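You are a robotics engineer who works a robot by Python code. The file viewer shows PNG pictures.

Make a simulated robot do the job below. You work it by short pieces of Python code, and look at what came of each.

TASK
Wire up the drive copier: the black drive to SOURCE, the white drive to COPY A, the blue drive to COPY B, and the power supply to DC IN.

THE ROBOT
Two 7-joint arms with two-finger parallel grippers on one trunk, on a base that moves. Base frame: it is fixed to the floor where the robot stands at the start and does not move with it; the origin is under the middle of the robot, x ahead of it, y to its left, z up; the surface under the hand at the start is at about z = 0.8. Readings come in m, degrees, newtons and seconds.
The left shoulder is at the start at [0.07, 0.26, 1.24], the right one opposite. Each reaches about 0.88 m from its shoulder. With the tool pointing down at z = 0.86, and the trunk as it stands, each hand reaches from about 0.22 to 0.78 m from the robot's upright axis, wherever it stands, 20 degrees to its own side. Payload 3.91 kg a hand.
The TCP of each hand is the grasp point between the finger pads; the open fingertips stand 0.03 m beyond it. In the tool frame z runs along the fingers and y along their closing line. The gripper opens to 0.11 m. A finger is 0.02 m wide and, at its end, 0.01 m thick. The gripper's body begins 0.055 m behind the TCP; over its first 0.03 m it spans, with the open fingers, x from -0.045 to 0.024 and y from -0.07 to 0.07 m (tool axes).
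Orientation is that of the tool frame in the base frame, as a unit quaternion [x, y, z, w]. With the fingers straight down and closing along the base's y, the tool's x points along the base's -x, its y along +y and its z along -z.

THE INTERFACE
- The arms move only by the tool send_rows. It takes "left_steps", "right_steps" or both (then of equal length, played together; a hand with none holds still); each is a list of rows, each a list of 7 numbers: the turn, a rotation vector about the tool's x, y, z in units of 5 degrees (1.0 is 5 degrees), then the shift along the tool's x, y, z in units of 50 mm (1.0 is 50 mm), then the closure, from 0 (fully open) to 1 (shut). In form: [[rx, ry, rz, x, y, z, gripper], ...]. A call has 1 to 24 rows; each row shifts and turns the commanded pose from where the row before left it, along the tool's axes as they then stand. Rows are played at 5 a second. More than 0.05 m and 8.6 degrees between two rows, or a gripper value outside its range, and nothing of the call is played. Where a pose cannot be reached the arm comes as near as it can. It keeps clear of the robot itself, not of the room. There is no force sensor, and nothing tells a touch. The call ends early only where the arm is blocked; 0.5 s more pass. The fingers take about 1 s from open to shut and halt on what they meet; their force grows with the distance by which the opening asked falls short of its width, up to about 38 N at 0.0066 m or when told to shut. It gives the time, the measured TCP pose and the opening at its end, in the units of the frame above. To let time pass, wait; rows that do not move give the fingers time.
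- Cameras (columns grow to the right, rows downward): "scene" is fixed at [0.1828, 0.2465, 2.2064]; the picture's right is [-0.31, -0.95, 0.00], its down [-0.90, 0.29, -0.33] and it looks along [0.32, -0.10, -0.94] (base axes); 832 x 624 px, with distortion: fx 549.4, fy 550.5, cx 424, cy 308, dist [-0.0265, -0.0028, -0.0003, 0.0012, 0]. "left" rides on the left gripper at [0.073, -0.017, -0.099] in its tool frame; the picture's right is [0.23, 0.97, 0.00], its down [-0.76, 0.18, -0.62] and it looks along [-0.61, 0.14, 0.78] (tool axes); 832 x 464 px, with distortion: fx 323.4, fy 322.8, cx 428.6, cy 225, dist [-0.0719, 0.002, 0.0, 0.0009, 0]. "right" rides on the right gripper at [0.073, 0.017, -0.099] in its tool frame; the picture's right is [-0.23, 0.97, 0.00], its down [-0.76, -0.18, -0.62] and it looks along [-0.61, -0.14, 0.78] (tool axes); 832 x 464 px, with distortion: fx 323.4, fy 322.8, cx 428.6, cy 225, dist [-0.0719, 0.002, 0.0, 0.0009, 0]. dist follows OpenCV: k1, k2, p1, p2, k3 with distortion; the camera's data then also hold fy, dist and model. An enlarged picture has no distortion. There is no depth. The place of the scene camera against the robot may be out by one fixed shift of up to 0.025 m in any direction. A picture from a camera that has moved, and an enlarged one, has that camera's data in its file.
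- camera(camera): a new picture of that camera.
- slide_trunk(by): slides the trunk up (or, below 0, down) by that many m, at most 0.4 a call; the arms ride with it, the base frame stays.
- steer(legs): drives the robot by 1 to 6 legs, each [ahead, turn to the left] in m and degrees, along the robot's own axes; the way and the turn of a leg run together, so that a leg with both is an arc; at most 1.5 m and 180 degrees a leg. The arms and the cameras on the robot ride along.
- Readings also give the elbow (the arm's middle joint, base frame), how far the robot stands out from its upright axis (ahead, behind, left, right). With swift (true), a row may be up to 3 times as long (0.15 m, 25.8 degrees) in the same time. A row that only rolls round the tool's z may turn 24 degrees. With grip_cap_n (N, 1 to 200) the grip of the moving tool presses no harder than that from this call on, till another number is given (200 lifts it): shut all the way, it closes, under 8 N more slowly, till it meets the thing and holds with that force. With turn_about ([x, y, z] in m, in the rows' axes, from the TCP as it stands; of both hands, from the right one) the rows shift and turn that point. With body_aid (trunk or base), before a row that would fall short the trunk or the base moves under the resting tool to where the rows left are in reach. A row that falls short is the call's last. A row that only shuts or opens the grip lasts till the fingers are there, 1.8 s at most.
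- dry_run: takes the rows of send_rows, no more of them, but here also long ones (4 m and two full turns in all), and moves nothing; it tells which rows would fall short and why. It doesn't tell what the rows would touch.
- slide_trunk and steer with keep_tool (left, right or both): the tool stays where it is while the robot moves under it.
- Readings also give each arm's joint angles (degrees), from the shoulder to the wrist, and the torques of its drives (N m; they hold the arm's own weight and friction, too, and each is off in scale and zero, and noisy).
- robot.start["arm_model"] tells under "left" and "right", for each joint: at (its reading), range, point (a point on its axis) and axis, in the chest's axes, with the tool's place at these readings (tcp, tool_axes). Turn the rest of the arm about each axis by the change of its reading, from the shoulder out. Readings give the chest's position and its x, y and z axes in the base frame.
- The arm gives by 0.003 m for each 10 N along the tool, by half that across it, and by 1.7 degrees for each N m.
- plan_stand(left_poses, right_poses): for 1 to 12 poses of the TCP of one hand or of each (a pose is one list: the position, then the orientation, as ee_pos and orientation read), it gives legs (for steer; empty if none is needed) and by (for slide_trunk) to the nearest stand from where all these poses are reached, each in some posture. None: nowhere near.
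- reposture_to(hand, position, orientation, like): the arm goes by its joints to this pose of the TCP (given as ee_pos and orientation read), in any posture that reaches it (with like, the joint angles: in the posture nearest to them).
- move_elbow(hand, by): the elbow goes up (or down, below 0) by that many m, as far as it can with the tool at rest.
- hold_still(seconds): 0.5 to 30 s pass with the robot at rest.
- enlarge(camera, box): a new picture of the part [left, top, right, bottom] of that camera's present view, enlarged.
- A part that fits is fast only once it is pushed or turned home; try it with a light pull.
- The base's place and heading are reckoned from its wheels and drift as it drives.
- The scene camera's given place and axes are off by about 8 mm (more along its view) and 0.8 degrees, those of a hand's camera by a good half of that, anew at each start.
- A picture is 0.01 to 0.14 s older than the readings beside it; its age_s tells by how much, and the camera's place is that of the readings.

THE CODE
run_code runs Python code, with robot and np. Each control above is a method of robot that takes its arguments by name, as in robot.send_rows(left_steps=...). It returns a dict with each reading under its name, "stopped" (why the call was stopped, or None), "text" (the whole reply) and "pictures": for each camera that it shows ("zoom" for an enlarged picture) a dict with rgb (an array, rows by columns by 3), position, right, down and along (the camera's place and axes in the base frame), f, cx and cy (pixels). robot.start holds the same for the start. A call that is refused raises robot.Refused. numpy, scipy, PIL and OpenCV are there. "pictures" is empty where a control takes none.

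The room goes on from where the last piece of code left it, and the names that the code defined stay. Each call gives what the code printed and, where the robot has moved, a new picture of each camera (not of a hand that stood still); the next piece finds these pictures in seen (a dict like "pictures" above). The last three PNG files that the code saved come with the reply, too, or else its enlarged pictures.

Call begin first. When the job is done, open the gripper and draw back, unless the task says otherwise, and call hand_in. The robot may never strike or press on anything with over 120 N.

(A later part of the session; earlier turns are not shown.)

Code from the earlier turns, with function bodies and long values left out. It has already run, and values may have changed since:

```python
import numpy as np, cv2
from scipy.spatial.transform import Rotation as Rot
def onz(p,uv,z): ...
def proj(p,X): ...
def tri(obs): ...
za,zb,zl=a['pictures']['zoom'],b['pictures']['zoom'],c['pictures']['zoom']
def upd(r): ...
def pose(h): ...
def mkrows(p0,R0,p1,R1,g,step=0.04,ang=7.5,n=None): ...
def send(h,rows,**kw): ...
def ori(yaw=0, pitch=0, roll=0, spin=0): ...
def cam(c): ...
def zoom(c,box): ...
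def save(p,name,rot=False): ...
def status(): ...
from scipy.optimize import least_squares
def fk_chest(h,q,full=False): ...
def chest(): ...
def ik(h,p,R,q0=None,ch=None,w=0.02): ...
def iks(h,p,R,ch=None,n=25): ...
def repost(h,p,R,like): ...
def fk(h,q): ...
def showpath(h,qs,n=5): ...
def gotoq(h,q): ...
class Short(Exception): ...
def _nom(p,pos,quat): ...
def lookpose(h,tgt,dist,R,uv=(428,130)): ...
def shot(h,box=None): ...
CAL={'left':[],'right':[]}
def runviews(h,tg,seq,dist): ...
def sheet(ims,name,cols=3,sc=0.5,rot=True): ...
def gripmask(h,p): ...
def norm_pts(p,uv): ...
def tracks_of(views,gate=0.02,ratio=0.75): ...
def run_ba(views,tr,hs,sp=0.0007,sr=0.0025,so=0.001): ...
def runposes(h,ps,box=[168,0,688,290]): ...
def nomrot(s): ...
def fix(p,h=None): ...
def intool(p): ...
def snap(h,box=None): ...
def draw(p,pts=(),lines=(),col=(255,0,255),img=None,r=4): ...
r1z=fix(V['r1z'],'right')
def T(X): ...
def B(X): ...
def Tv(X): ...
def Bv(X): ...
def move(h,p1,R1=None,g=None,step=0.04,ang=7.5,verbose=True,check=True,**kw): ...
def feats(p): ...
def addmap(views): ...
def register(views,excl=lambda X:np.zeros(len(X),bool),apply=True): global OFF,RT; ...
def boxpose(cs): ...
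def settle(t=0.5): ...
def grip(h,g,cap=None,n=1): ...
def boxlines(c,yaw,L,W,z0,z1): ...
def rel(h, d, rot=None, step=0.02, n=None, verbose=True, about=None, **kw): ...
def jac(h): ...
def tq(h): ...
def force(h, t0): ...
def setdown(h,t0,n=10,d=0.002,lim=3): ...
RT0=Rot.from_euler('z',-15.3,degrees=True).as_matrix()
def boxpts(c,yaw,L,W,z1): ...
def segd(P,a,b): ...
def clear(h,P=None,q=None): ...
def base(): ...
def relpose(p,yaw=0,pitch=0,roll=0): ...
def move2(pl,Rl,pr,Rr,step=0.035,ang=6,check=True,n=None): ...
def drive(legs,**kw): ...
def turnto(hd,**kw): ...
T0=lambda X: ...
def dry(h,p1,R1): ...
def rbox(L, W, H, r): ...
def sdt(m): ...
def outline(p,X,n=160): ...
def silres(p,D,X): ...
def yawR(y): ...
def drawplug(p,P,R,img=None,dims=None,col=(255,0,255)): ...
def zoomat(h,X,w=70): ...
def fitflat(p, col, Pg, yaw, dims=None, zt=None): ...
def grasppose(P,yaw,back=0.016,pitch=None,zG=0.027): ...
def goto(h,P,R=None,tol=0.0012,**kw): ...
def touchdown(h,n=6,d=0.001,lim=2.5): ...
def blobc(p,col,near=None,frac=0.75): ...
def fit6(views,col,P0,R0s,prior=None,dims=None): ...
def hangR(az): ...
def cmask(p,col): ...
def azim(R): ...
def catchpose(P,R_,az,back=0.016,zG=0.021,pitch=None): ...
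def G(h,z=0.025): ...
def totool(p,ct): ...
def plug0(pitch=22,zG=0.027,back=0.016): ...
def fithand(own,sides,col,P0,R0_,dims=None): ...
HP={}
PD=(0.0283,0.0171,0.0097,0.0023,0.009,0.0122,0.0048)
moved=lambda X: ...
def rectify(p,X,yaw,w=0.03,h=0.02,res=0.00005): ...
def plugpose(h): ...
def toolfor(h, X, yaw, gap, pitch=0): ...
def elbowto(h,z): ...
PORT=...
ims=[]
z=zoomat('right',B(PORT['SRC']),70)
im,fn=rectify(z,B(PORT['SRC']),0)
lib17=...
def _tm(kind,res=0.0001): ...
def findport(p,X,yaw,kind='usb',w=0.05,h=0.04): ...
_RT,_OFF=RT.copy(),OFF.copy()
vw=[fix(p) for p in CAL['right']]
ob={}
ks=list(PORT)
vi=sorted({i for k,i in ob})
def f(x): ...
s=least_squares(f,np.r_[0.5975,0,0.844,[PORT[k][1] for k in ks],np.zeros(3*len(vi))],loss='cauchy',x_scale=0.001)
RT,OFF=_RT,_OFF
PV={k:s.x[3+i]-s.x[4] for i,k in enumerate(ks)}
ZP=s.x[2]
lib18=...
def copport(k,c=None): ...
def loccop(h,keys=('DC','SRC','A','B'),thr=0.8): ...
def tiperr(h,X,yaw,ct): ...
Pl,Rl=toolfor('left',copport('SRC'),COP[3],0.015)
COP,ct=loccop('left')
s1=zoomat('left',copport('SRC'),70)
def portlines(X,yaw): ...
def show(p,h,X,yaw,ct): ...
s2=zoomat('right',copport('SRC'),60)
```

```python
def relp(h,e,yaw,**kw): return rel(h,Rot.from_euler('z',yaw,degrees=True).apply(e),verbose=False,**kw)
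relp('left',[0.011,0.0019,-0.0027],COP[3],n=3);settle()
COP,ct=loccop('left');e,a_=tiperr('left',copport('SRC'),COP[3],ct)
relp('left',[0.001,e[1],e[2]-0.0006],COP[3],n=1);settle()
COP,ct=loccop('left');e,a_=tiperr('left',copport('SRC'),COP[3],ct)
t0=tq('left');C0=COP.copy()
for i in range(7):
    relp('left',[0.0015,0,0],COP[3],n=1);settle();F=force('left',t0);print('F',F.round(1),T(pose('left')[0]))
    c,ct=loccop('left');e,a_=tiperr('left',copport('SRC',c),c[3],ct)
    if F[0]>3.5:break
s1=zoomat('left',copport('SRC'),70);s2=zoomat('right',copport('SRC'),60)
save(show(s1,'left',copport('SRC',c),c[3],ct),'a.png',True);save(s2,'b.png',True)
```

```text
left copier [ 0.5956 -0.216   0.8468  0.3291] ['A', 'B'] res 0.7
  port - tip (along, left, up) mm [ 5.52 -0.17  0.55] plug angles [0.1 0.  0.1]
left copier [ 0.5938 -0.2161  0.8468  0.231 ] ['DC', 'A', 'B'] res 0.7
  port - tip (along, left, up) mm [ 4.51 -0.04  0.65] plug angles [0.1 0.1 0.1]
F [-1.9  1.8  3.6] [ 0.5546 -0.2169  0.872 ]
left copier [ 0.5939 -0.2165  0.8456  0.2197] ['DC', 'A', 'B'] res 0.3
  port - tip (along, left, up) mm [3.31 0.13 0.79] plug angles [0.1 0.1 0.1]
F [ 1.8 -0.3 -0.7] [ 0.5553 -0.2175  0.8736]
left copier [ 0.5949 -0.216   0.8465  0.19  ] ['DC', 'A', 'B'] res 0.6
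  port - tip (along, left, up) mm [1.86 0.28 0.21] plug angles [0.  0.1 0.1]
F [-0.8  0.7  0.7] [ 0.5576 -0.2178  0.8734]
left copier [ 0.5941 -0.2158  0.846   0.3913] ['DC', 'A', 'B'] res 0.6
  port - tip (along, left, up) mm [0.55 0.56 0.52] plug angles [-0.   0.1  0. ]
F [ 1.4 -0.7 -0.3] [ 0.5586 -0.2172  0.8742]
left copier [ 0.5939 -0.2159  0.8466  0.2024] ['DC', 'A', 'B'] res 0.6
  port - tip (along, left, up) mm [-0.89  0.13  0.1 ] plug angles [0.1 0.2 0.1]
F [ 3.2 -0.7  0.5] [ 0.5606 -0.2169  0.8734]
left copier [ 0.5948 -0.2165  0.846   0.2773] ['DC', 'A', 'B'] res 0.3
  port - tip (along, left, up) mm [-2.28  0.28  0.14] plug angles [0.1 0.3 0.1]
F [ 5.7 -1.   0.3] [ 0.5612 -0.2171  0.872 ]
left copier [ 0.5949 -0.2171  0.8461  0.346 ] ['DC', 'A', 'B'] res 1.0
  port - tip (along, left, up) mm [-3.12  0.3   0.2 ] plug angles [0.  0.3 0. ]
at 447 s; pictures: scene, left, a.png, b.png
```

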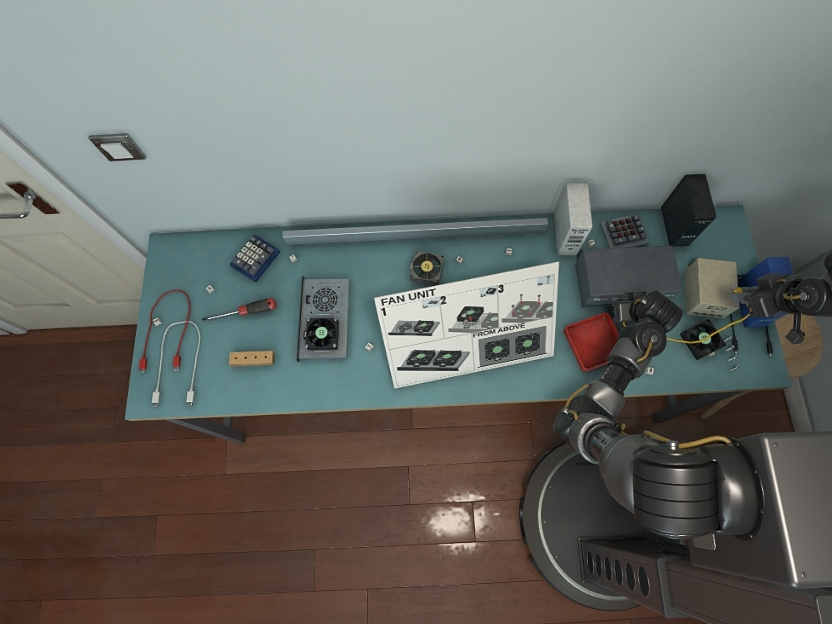

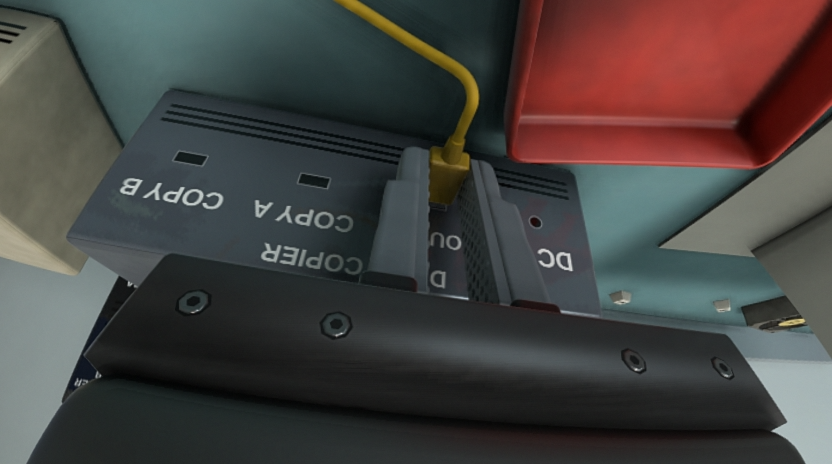

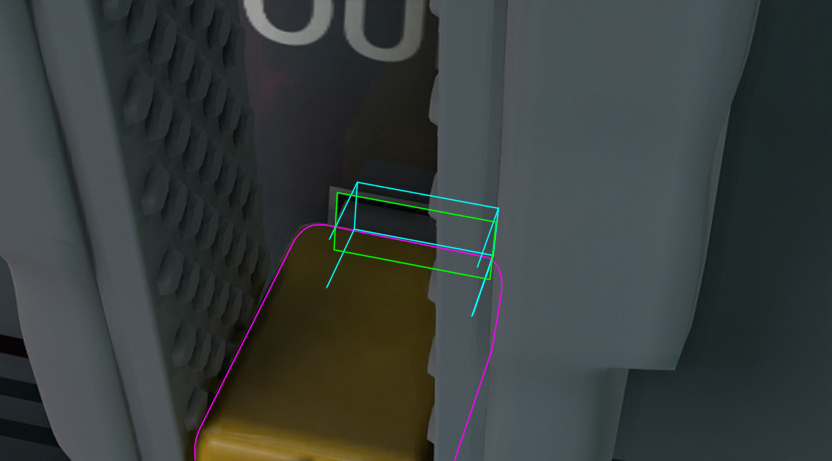

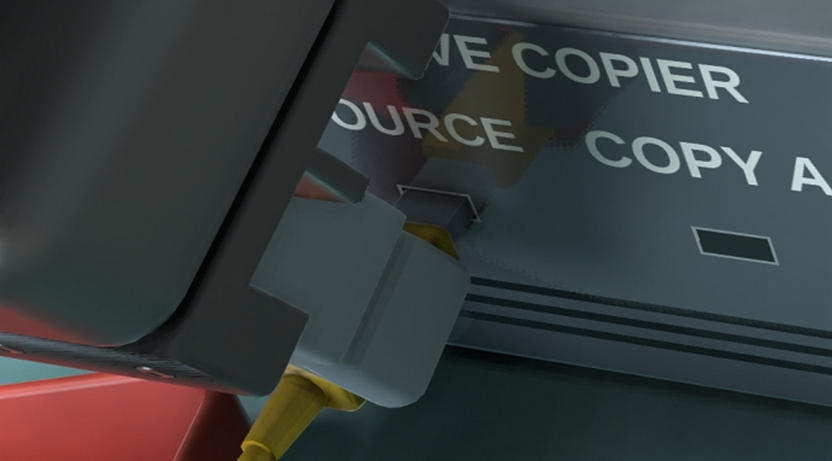

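```python
def watch(h,X,yaw,kind='usb'):
    z=zoomat(h,X,60);uv,sc=findport(z,X,yaw,kind,0.034,0.026);return T(onz(z,uv,X[2]))
w0=watch('right',copport('A'),COP[3])
import io,contextlib
def quiet(f,*a,**k):
    with contextlib.redirect_stdout(io.StringIO()): return f(*a,**k)
for i in range(8):
    relp('left',[0.0015,0,0],COP[3],n=1);settle();F=force('left',t0)
    c,ct=quiet(loccop,'left');e,a_=quiet(tiperr,'left',copport('SRC',c),c[3],ct);d=watch('right',copport('A'),COP[3])-w0
    print('F',F.round(1),'e',(e*1000).round(2),a_.round(1),'copier moved',(d*1000).round(1))
    if F[0]>16 or np.linalg.norm(d)>0.002:break
s1=zoomat('left',copport('SRC'),70);s2=zoomat('right',copport('SRC'),60)
save(show(s1,'left',copport('SRC',c),c[3],ct),'a.png',True);save(s2,'b.png',True)
```

```text
F [ 5.1 -0.6  0.3] e [-3.33  0.31  0.19] [0.  0.3 0. ] copier moved [-0.1 -0.1  0. ]
F [ 6.7 -0.8 -0.3] e [-4.48  0.13  0.22] [ 0.1  0.3 -0.1] copier moved [-0.  0.  0.]
F [ 9.6 -0.2 -0.3] e [-5.    0.16  0.21] [ 0.1  0.3 -0. ] copier moved [ 1.1 -1.7  0. ]
at 450 s; pictures: scene, a.png, b.png
```

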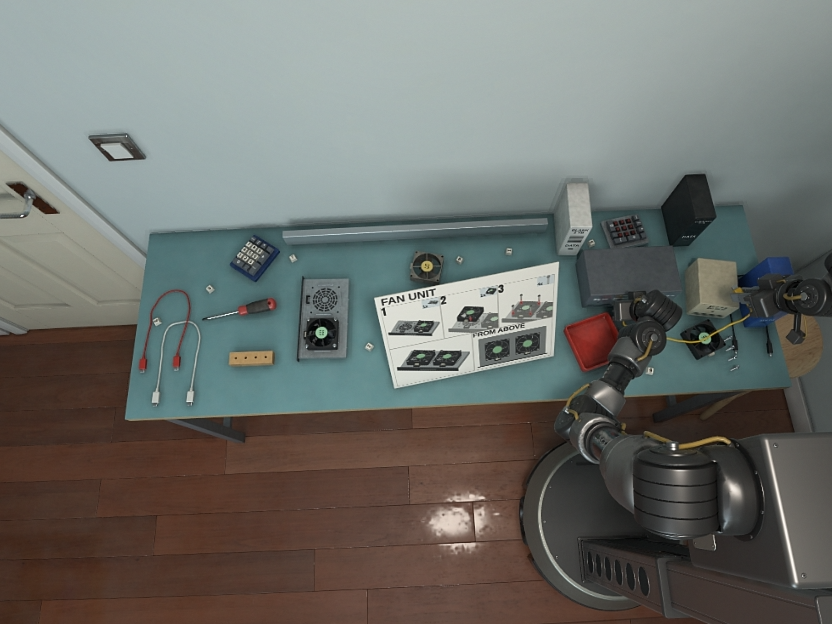

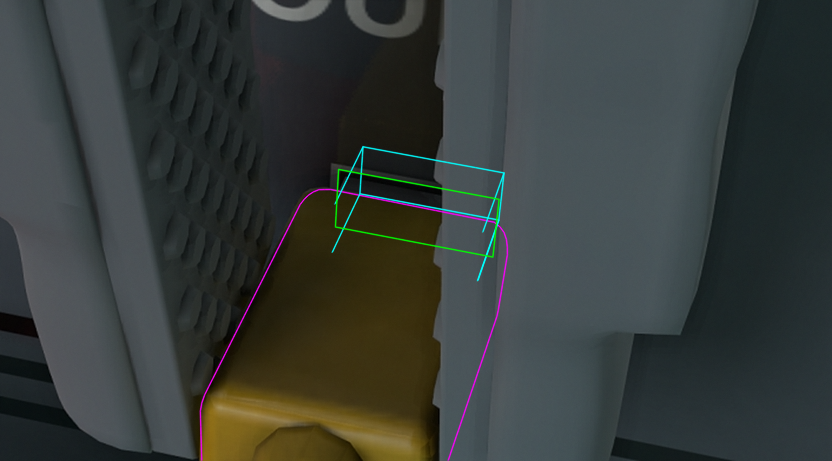

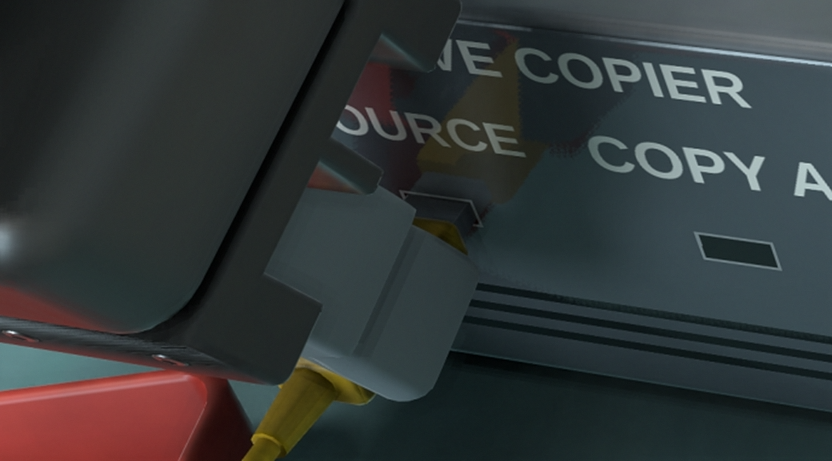

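```python
class Watch:
    def __init__(s,h,X,w=60):
        c=proj(snap(h),X);s.h=h;s.box=[c[0]-w,c[1]-w*.555,c[0]+w,c[1]+w*.555];s.p=snap(h,s.box);s.d=np.linalg.norm(X-s.p['position'])
        u=proj(s.p,X).astype(int);s.sl=(slice(max(u[1]-60,0),u[1]+60),slice(max(u[0]-80,0),u[0]+80))
    def __call__(s):
        g=lambda p:cv2.cvtColor(p['rgb'],cv2.COLOR_RGB2GRAY)
        c=cv2.matchTemplate(g(snap(s.h,s.box)),g(s.p)[s.sl],cv2.TM_CCOEFF_NORMED);y,x=np.unravel_index(c.argmax(),c.shape)
        return np.array([x-s.sl[1].start,y-s.sl[0].start])*s.d/s.p['f']*1000
W=Watch('right',copport('A'))
for i in range(8):
    relp('left',[0.0015,0,0],COP[3],n=1);settle();F=force('left',t0)
    c,ct=quiet(loccop,'left');e,a_=quiet(tiperr,'left',copport('SRC',c),c[3],ct);d=W()
    print('F',F.round(1),'e',(e*1000).round(2),a_.round(1),'copier moved',d.round(1))
    if F[0]>20 or np.linalg.norm(d)>1.5:break
s1=zoomat('left',copport('SRC'),70);s2=zoomat('right',copport('SRC'),60)
save(show(s1,'left',copport('SRC',c),c[3],ct),'a.png',True);save(s2,'b.png',True)
```

```text
F [11.1  0.6 -1.7] e [-5.67  0.14  0.18] [ 0.1  0.4 -0.1] copier moved [0. 0.]
F [ 8.8 -0.8 -0.5] e [-8.19  0.22  0.21] [0.1 0.4 0. ] copier moved [0.2 0. ]
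F [ 8.6  0.8 -0.4] e [-9.6   0.09  0.18] [ 0.1  0.3 -0.1] copier moved [0.4 0. ]
F [13.2 -1.4 -2. ] e [-9.77  0.06  0.25] [ 0.2  0.5 -0.1] copier moved [-0.2  0.2]
F [16.  -2.5 -3.9] e [-9.81  0.06  0.28] [ 0.2  0.7 -0.1] copier moved [-0.6  0.2]
F [19.  -1.8 -2.6] e [-9.84  0.1   0.28] [ 0.3  0.9 -0.1] copier moved [-0.9  0.4]
F [19.8 -1.1 -3.4] e [-9.9   0.06  0.32] [ 0.3  0.8 -0. ] copier moved [-0.6  1.1]
F [18.7 -2.8 -0.9] e [-10.15   0.13   0.56] [0.3 0.9 0.1] copier moved [-0.9  2.1]
at 458 s; pictures: scene, left, a.png, b.png
```

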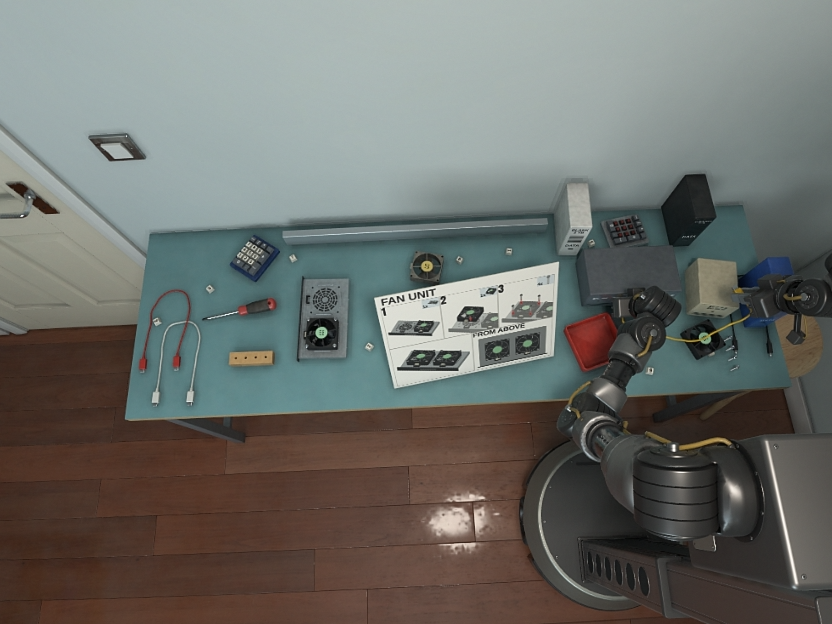

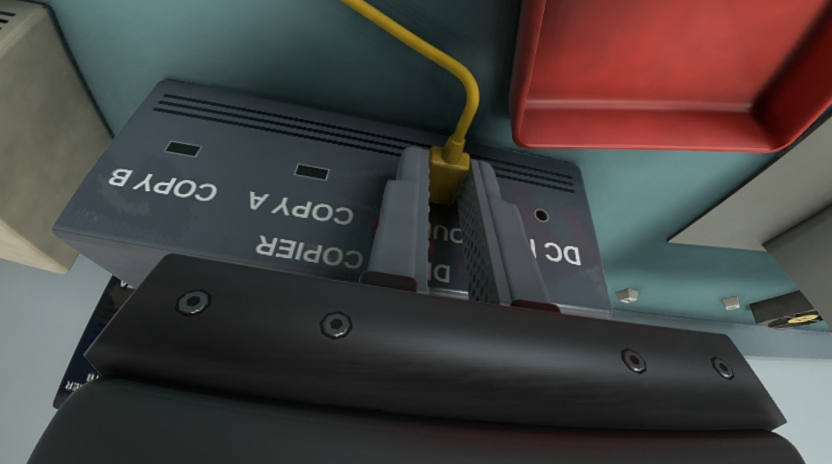

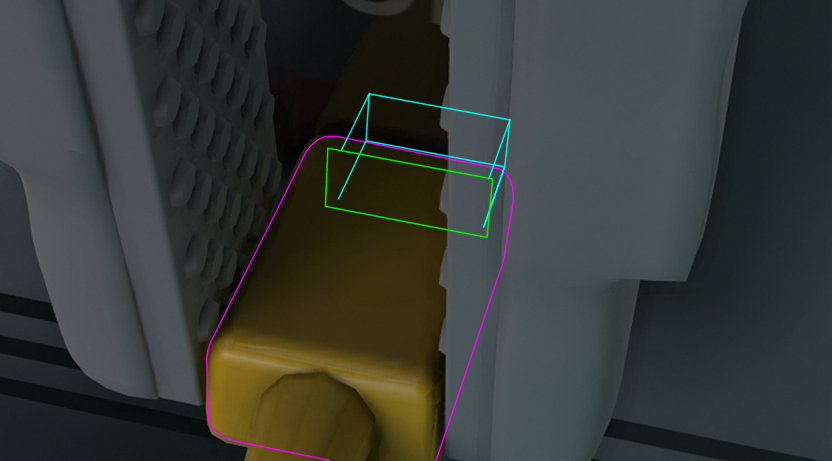

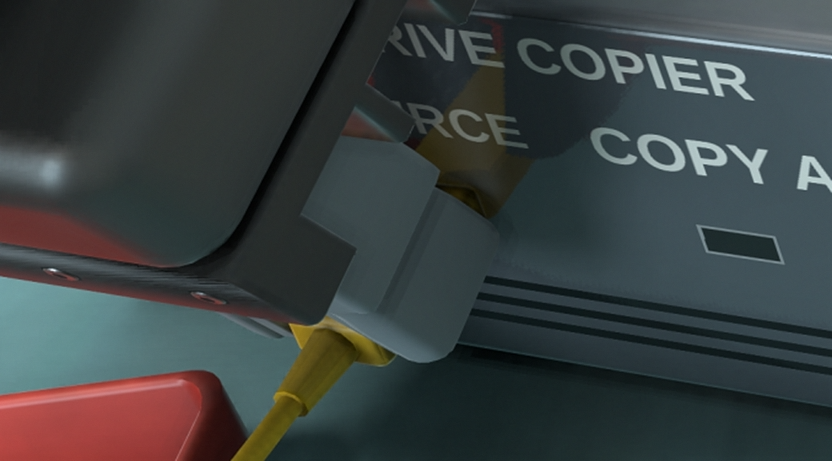

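```python
def step(h,d,yaw,t0,loc=None):
    relp(h,[d,0,0],yaw,n=1);settle();F=force(h,t0);e=None
    if loc: e=loc()
    print('F',F.round(1),'' if e is None else (e*1000).round(2));return F,e
def locS():
    global COP
    c,ct=quiet(loccop,'left');COP=c;return quiet(tiperr,'left',copport('SRC',c),c[3],ct)[0]
for d in(-0.004,-0.003,-0.001,-0.001,-0.001,-0.001,-0.001):
    F,e=step('left',d,COP[3],t0,locS)
    if F[0]<-2.5:break
for d in(0.0015,0.0015,0.001):
    F,e=step('left',d,COP[3],t0,locS)
    if F[0]>2:break
print(COP)
```

```text
F [ 9.8 -2.8  0.5] [-9.86  0.04  0.36]
F [ 4.7 -0.3  2.3] [-9.81  0.01  0.29]
F [ 4.8 -1.3  0.9] [-9.73  0.07  0.25]
F [ 0.8 -0.8  4.6] [-9.82 -0.03  0.29]
F [-0.6 -3.2  2.3] [-9.76  0.    0.28]
F [-1.9 -1.9  2.5] [-9.69  0.05  0.23]
F [-4.8 -2.9  3.6] [-9.67  0.02  0.21]
F [-2.8 -2.1  3.1] [-9.68  0.03  0.26]
F [ 0.9 -3.3  2.1] [-9.67  0.    0.25]
F [ 3.5 -3.4  0.2] [-9.63  0.07  0.23]
[ 0.5965 -0.2149  0.8449 -0.183 ]
at 466 s; pictures: scene, 887_zoom.png, 888_zoom.png, 889_zoom.png
```

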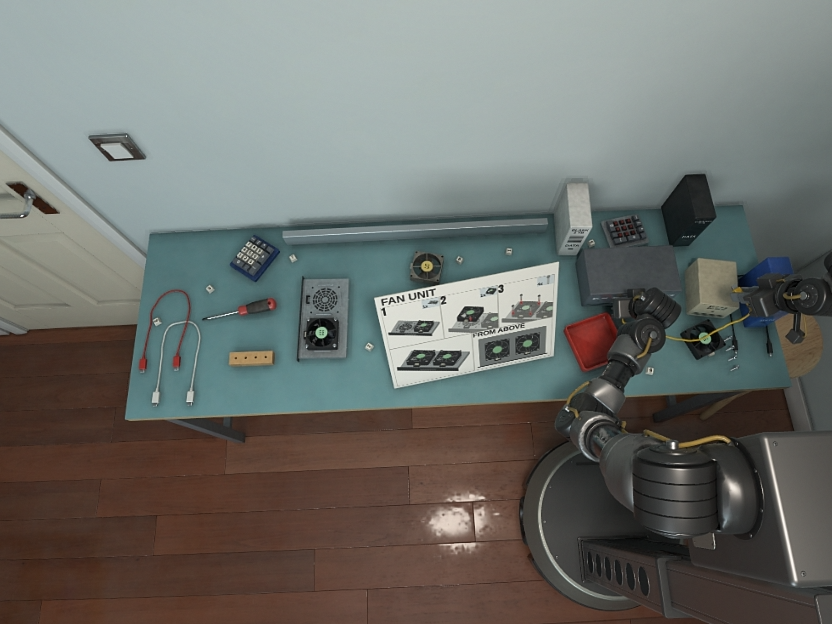

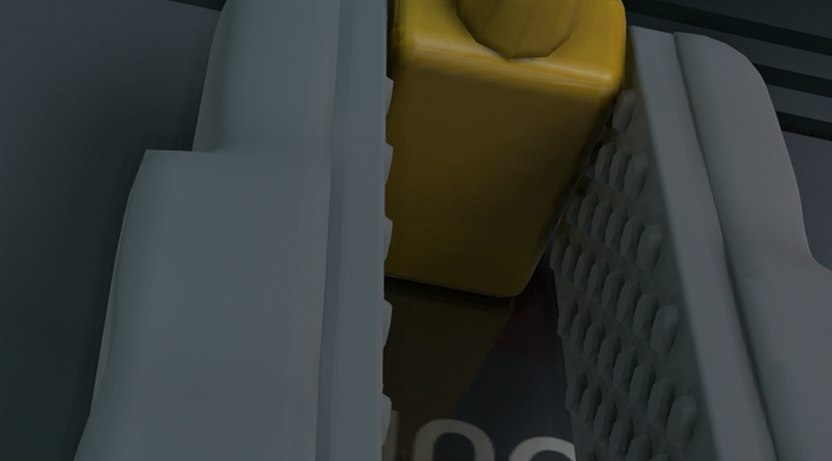

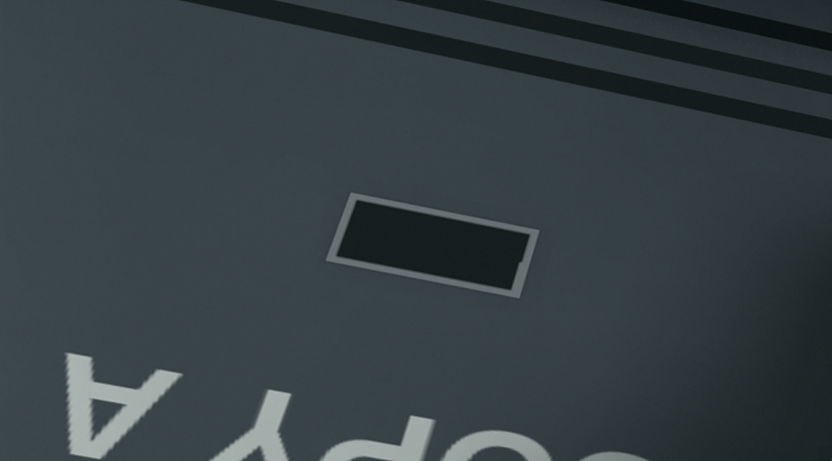

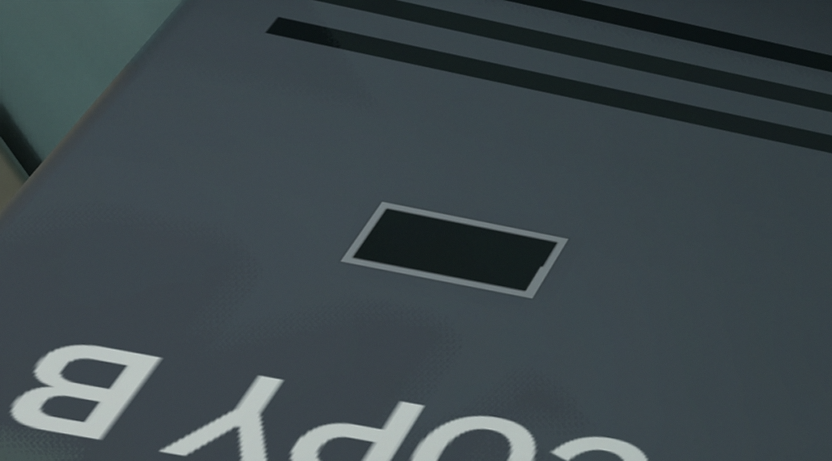

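```python
def release(h,g=0.72,back=0.06):
    grip(h,g);settle();p,R_=pose(h);move(h,p-R_[:,2]*back,R_,step=0.015)
release('left')
move('left',B([0.50,-0.19,0.99]),ori(-30,25))
move('right',B([0.59,-0.40,0.99]),ori(10,42),step=0.02)
elbowto('right',1.14)
move('right',B([0.625,-0.388,0.945]),ori(-3,26),step=0.015);settle();status()
save(snap('left',[60,0,560,278]),'a.png',True)
```

```text
left width 0.031 None
left at T [ 0.5485 -0.2171  0.9288] err mm [-0.8  0.6 -1.3] deg [-0.1  0.1 -0.1] w 0.031 q [ 16   6 -42  96   4 -89  40]
left at T [ 0.5001 -0.1903  0.9911] err mm [ 0.1 -0.3  1.1] deg [-0.  -0.3  0.2] w 0.031 q [  0  -7 -14 117  -4 -94 -12]
right at T [ 0.5902 -0.4002  0.9906] err mm [ 0.2 -0.2  0.6] deg [0.  0.3 0. ] w 0.0161 q [  70   23 -108  103  -38  -60  136]
right elbow [ 0.3285 -0.6915  1.1417] [ 37  26 -63 104 -30 -69  86] None
right at T [ 0.6244 -0.3882  0.9443] err mm [-0.6 -0.2 -0.7] deg [-0.3 -0.4 -0.3] w 0.0161 q [ 33   8 -41  81 -48 -76  90]
left [ 0.5008 -0.1906  0.99  ] 0.031 [0.1, -7.0, -13.9, 116.6, -4.3, -94.0, -11.9] elbow [ 0.1492 -0.0846  1.0378]
right [ 0.6245 -0.3884  0.9441] 0.0161 [33.2, 8.5, -41.3, 80.6, -48.1, -76.3, 89.7] elbow [ 0.3333 -0.5928  1.1116]
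[-0.0261, -0.2833, -15.5] [-0.0279, -0.2842, 1.4171] [-0.927, 0.013] [0.604, 0.284, 0.323, 0.374]
at 475 s; pictures: scene, right, left, a.png
```

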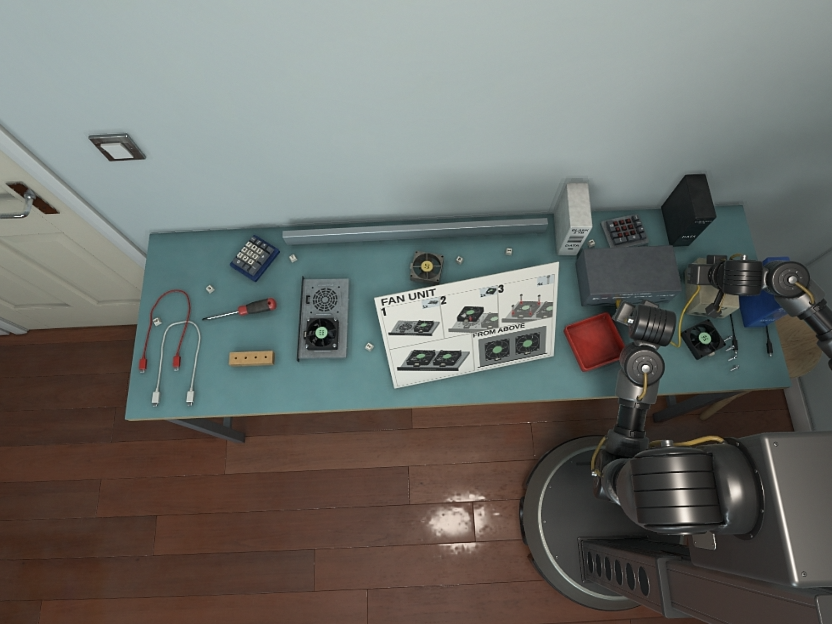

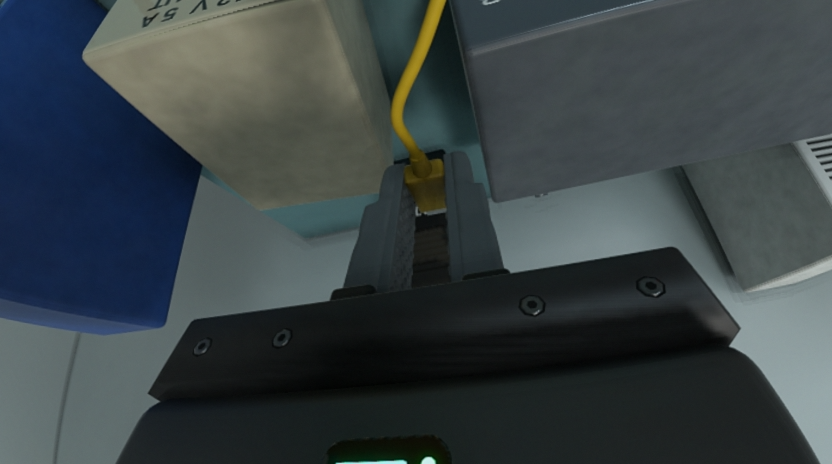

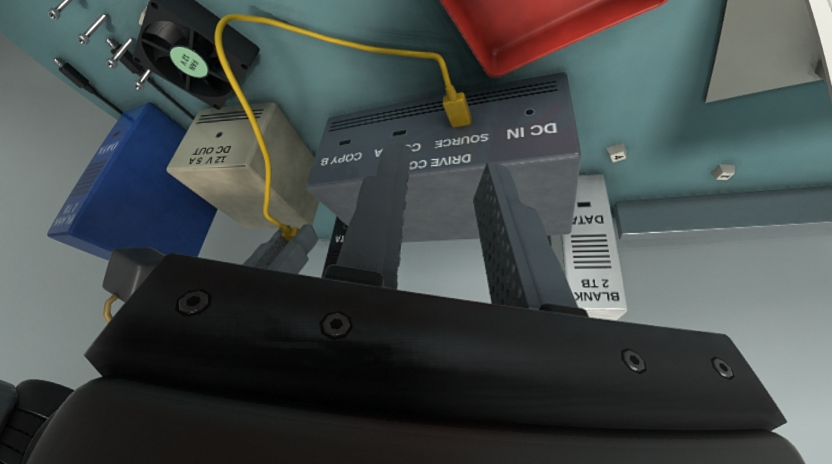

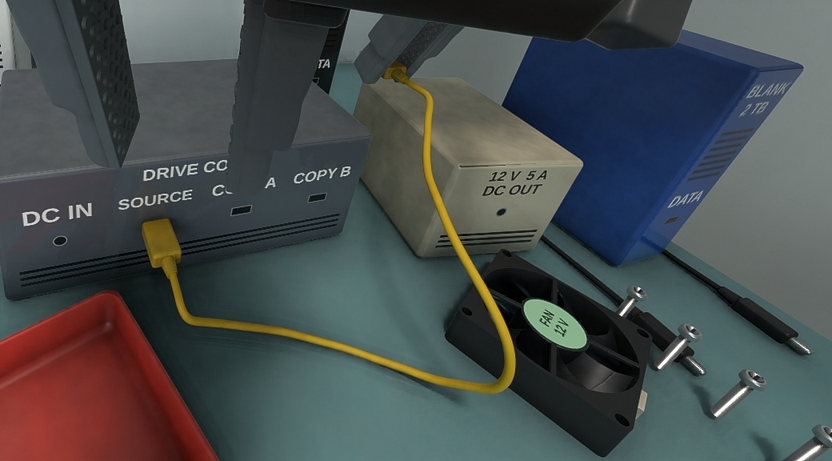

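```python
upd(robot.slide_trunk(by=-0.08,keep_tool='both'));status()
BLK=B([0.764,-0.428,0.8454]);obs=[]
for P in([0.665,-0.385,0.955],[0.70,-0.385,0.945],[0.70,-0.415,0.975],[0.715,-0.425,0.945]):
    move('right',B(P),ori(0,25.6),step=0.015);settle()
    z=zoomat('right',BLK,70);uv,sc=findport(z,BLK,0);print(uv.round(1),round(sc,2));obs.append((z,uv,sc))
sheet([o[0] for o in obs],'a.png',cols=2,sc=0.6)
```

```text
left [ 0.501  -0.1908  0.99  ] 0.031 [2.2, -7.5, -14.6, 120.4, -3.4, -99.8, -11.9] elbow [ 0.1662 -0.0866  1.0124]
right [ 0.6241 -0.3908  0.944 ] 0.0161 [31.5, 4.7, -31.2, 83.9, -57.6, -83.1, 90.0] elbow [ 0.3287 -0.5708  1.0784]
[-0.0261, -0.2833, -15.5] [-0.0273, -0.2838, 1.3855] [-0.894, 0.046] [0.604, 0.284, 0.324, 0.347]
right at T [ 0.6658 -0.3812  0.9545] err mm [ 0.8  3.8 -0.5] deg [-0.3 -0.   0.1] w 0.0161 q [ 38   4 -32  74 -56 -78  85]
[429.4 231.2] 0.95
right at T [ 0.6997 -0.3833  0.945 ] err mm [-0.3  1.7  0. ] deg [ 0.3 -0.1  0.1] w 0.0161 q [ 44   4 -38  64 -47 -70  81]
[440.7 226.9] 0.95
right at T [ 0.6996 -0.4158  0.9742] err mm [-0.4 -0.8 -0.8] deg [-0.1  0.1 -0.4] w 0.0161 q [ 42   5 -29  70 -57 -75  82]
[431.7 230.6] 0.98
right at T [ 0.7141 -0.4244  0.9445] err mm [-0.9  0.6 -0.5] deg [-0.1  0.4  0. ] w 0.0161 q [ 44   7 -36  62 -48 -67  77]
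[435.6 220.8] 0.96
at 483 s; pictures: scene, right, a.png
```

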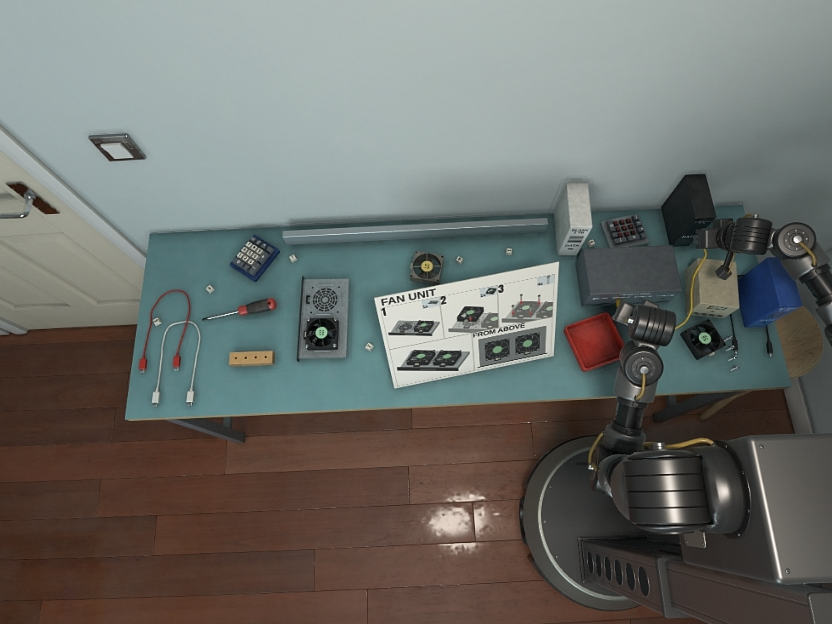

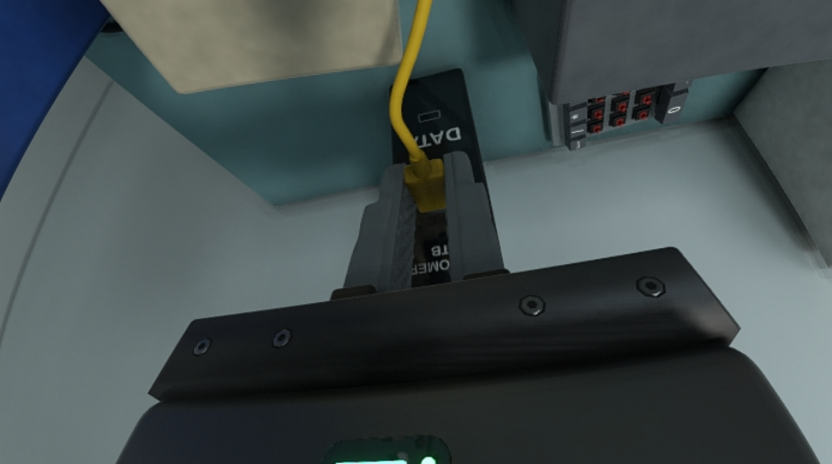

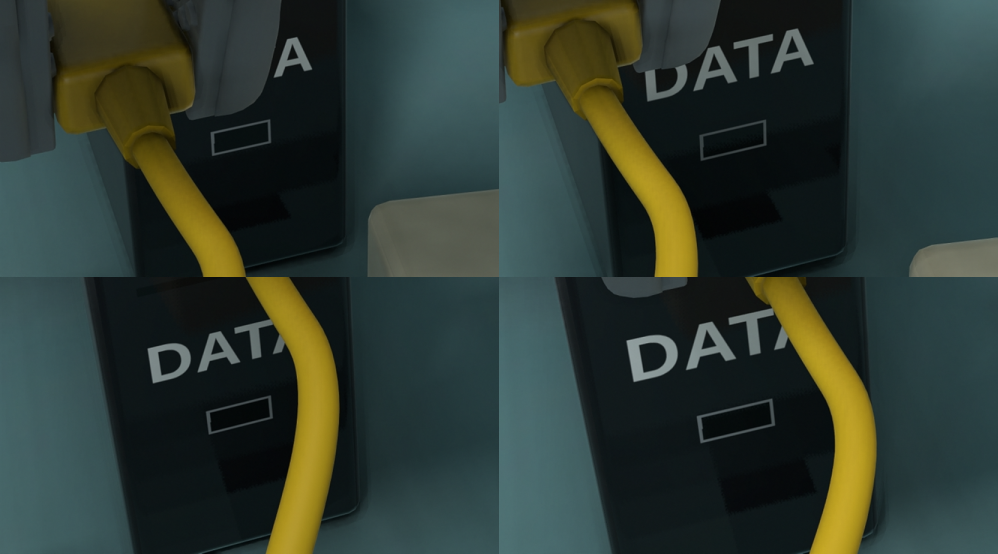

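```python
X,e=tri([(z,uv) for z,uv,sc in obs]);print(T(X),np.array(e)*1000)
for z,uv,sc in obs: print(T(onz(z,uv,ZP)))
BLK=np.mean([onz(z,uv,ZP) for z,uv,sc in obs],0)
ims=[]
for z,uv,sc in obs[2:]:
    im,fn=rectify(z,onz(z,uv,ZP)+[0,0,-0.008],0,0.064,0.084,0.0001);im=np.clip(im.astype(int)*2.2,0,255).astype(np.uint8)
    for y in range(0,840,60): im[y,::4]=(255,0,255)
    ims.append(im)
sheet(ims,'a.png',cols=2,sc=1,rot=False)
Pr,Rr=toolfor('right',BLK,0,-0.011);print(T(Pr),ik('right',Pr,Rr)[:3])
```

```text
[ 0.7598 -0.4246  0.8489] [0.5274 0.7151 0.2894 0.4596]
[ 0.7649 -0.4259  0.8454]
[ 0.7626 -0.4257  0.8454]
[ 0.7629 -0.4249  0.8454]
[ 0.7637 -0.4254  0.8454]
[ 0.74   -0.4255  0.8643] (array([ 49.0052,   3.4783, -49.7016,  38.2577, -30.6866, -46.0764,  69.1825]), np.float64(8.50524002469433e-06), np.float64(26.478319017582976))
at 483 s; pictures: a.png
```

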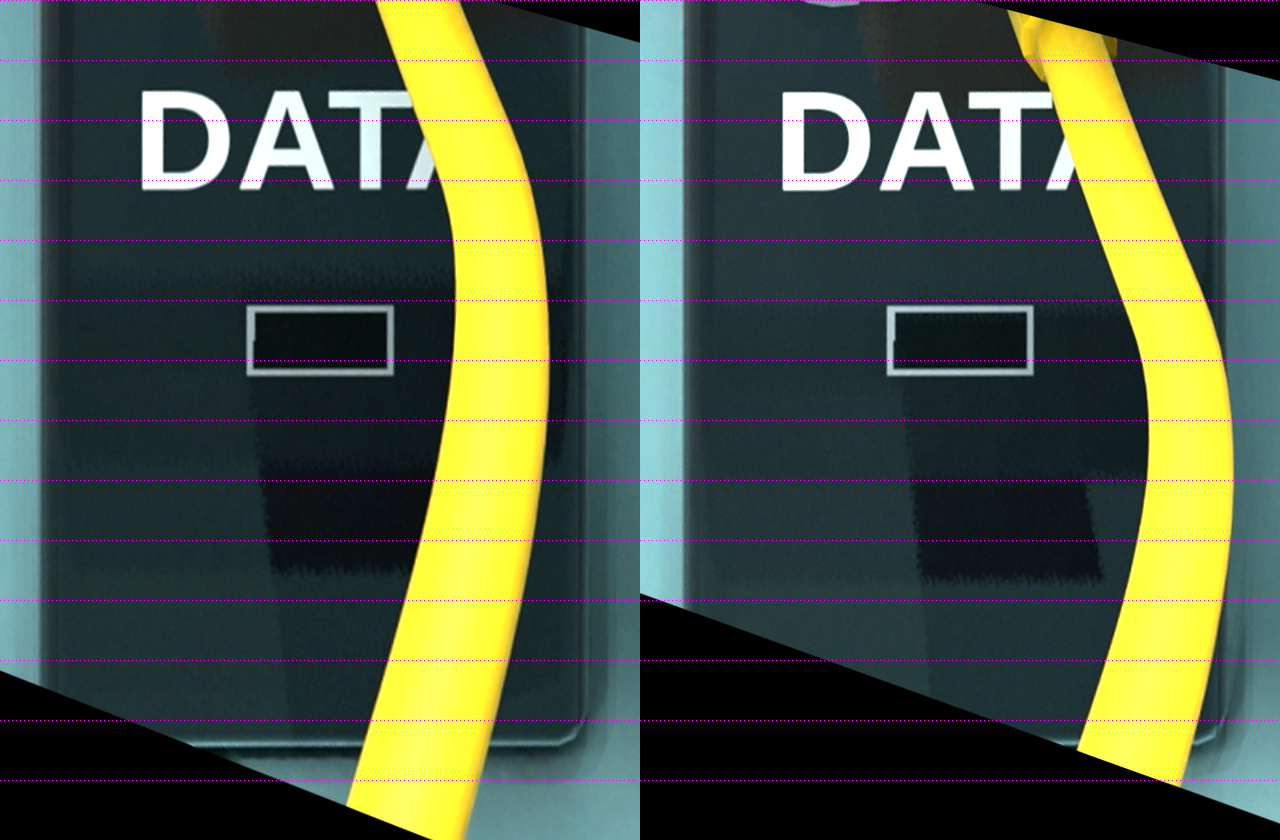

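```python
_RT,_OFF=RT.copy(),OFF.copy();RT=RT0.copy();OFF=np.zeros(3)
for nm,X0,yw_,kd in(('blue',[0.522,-0.579,0.844],0,'usb'),('psu',[0.578,-0.432,0.844],-2,'dc'),('copA',[0.5956,-0.274,0.8454],0,'usb')):
    o=[]
    for i,p in enumerate(vw):
        if T(p['position'])[0]>X0[0]-0.12: continue
        uv,sc=findport(p,B(X0),yw_,kd,0.036,0.03)
        if sc>0.7:o.append((p,uv))
    X,e=tri(o);o=[a for a,b in zip(o,e) if b<0.003];X,e=tri(o);print(nm,len(o),T(X),np.round(np.array(e)*1000,1))
RT,OFF=_RT,_OFF
```

```text
blue 3 [ 0.5244 -0.5871  0.8358] [0.8 0.7 0.5]
psu 13 [ 0.5755 -0.4324  0.8454] [0.5 0.5 0.9 0.9 0.5 1.2 0.8 1.4 1.2 0.1 0.9 0.5 1.1]
copA 15 [ 0.5958 -0.2741  0.8452] [0.7 0.6 1.4 0.9 0.3 0.7 1.  0.9 1.2 0.9 0.4 0.1 0.8 0.2 1. ]
at 483 s; pictures: none, as the robot has not moved
```

```python
_RT,_OFF=RT.copy(),OFF.copy();RT=RT0.copy();OFF=np.zeros(3)
ims=[];o=[]
X0=B([0.520,-0.580,0.842])
for i,p in enumerate(vw+[r1z,fix(za,'right')]):
    u=proj(p,X0)
    if not(20<u[0]<812 and 20<u[1]<440) or T(p['position'])[0]>0.42: continue
    uv,sc=findport(p,X0,0,'usb',0.04,0.03);print(i,round(sc,2),T(onz(p,uv,ZP)),T(p['position']).round(2))
    ims.append(rectify(p,X0,0,0.06,0.09,0.0003)[0])
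    if sc>0.55:o.append((p,uv))
X,e=tri(o);print(T(X),np.round(np.array(e)*1000,1))
RT,OFF=_RT,_OFF
sheet(ims,'a.png',cols=6,sc=1,rot=False)
```

```text
0 0.84 [ 0.5167 -0.5775  0.8454] [ 0.33 -0.35  1.1 ]
1 0.76 [ 0.5161 -0.5775  0.8454] [ 0.4  -0.34  1.15]
2 0.79 [ 0.5159 -0.5778  0.8454] [ 0.4  -0.4   1.15]
8 0.69 [ 0.5176 -0.5786  0.8454] [ 0.42 -0.32  1.16]
9 0.82 [ 0.5177 -0.5785  0.8454] [ 0.32 -0.34  1.09]
10 0.85 [ 0.5149 -0.5773  0.8454] [ 0.36 -0.5   1.13]
11 0.85 [ 0.5158 -0.5791  0.8454] [ 0.34 -0.4   1.04]
15 0.8 [ 0.5163 -0.577   0.8454] [ 0.35 -0.3   1.22]
16 0.87 [ 0.5176 -0.5781  0.8454] [ 0.38 -0.41  1.27]
17 0.81 [ 0.5182 -0.5756  0.8454] [ 0.37 -0.45  1.2 ]
[ 0.5163 -0.5772  0.8461] [0.2 0.5 0.7 1.1 0.7 1.6 1.7 0.6 1.2 2.4]
at 483 s; pictures: a.png
```

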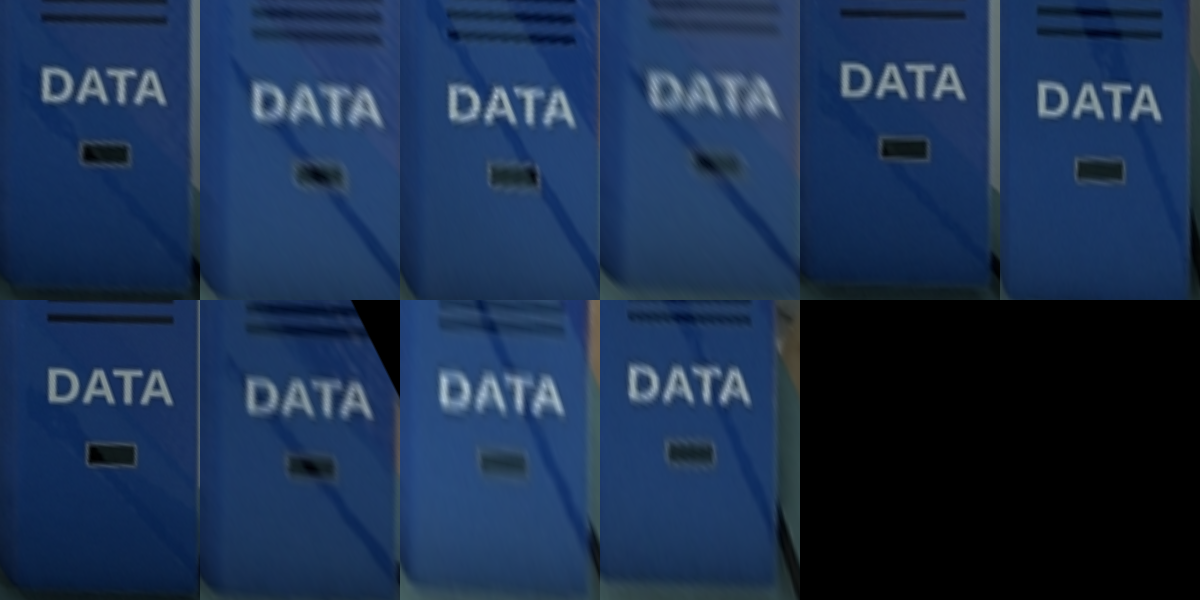

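```python
Pr,Rr=toolfor('right',BLK,0,0.006)
move('right',Pr+Bv([0,0.024,0.07]),Rr,step=0.015);t0=tq('right')
goto('right',Pr+Bv([0,0.024,0.0]),Rr,step=0.008);print(force('right',t0))
z=zoomat('right',BLK,70);uv,sc=findport(z,BLK,0);print(sc,T(onz(z,uv,ZP)));i1=snap('right')
goto('right',Pr,Rr,step=0.006)
z=zoomat('right',BLK,70);tiperr('right',BLK,0,z['ctool'])
save(show(z,'right',BLK,0,z['ctool']),'a.png',True);save(i1,'b.png',True);print(clear('right',boxpts(np.array([0.58,-0.578]),0,0.127,0.056,0.963)))
```

```text
right at T [ 0.7228 -0.4021  0.9352] err mm [-0.2 -0.7  0.9] deg [ 0.1 -0.1 -0. ] w 0.0161 q [ 46   5 -39  58 -42 -64  75]
right at T [ 0.7231 -0.4001  0.8638] err mm [ 0.1  1.4 -0.5] w 0.0161 q [ 46   3 -48  44 -29 -52  68]
[ 2.3471 -0.0678 -2.7859]
0.40566158294677734 [ 0.7885 -0.4109  0.8454]
right at T [ 0.7224 -0.4243  0.8641] err mm [-0.7  1.1 -0.2] w 0.0161 q [ 46   6 -48  47 -32 -51  71]
  port - tip (along, left, up) mm [ 4.94 -1.81 -0.79] plug angles [ 0.1 -0.   0.1]
{'upper': 149, 'fore': 80, 'wrist': 80, 'body': 48, 'cam': 109}
at 492 s; pictures: scene, right, a.png, b.png
```

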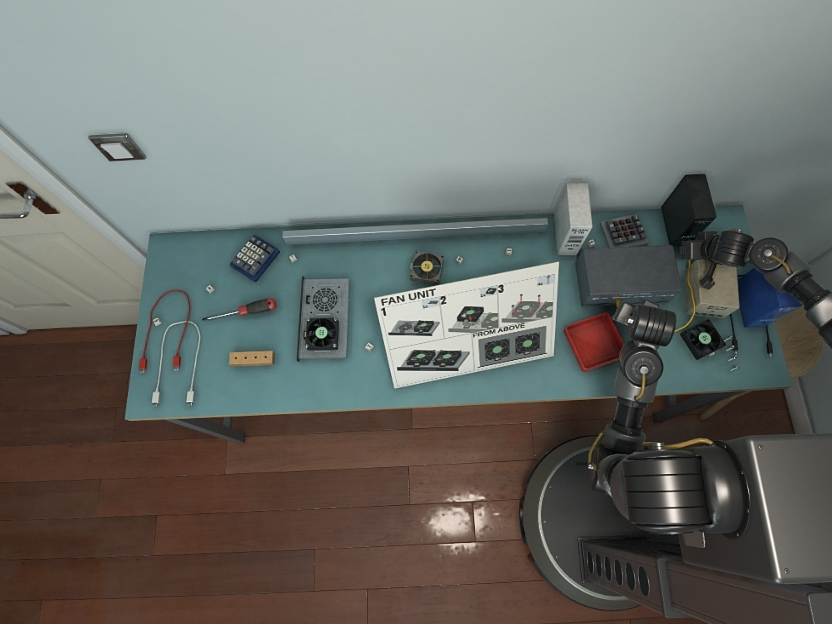

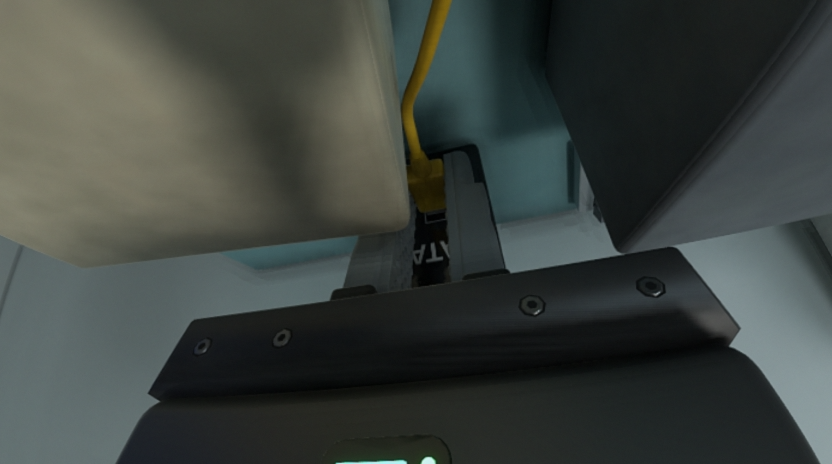

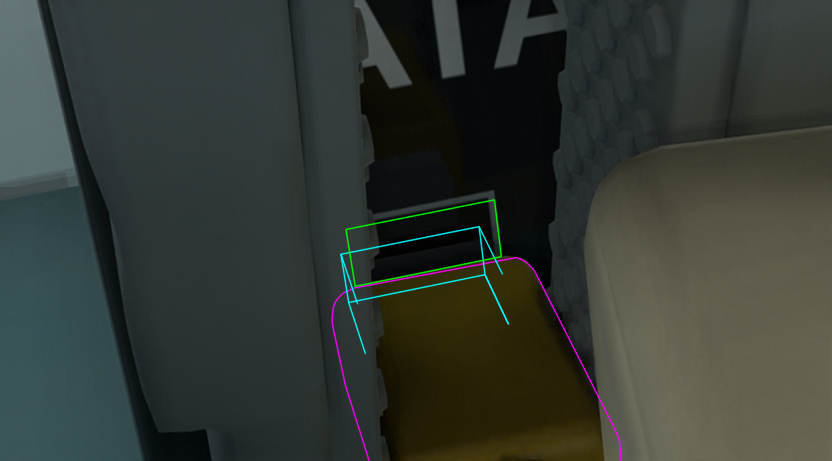

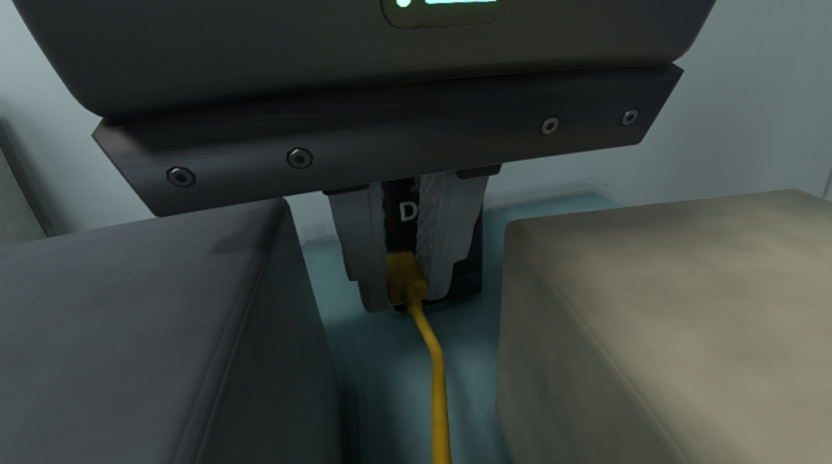

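```python
relp('right',[0.001,-0.0014,-0.0005],0,n=1);settle()
t0=tq('right');ims=[]
def locB(h='right'):
    z=zoomat(h,BLK,70);ims.append(show(z,h,BLK,0,z['ctool'])[100:400,250:600]);return quiet(tiperr,h,BLK,0,z['ctool'])[0]
locB()
for i in range(7):
    F,e=step('right',0.0015,0,t0,locB)
    if F[0]>6:break
sheet(ims,'a.png',cols=4,sc=0.85)
```

```text
F [-1.1 -0.5  1. ] [ 2.59 -0.13  0.91]
F [-1.9 -0.3  1.4] [ 1.46 -1.05  0.57]
F [ 0.2  0.2 -0.3] [-0.43  0.67  1.  ]
F [ 1.6 -0.2  0.8] [-1.18  0.76 -0.12]
F [ 4.4  0.  -0.1] [-1.89 -0.28 -0.  ]
F [5.8 0.3 0. ] [-3.04  0.08  0.15]
F [ 7.7  0.9 -0.4] [-3.48  0.05  0.18]
at 500 s; pictures: scene, right, a.png
```

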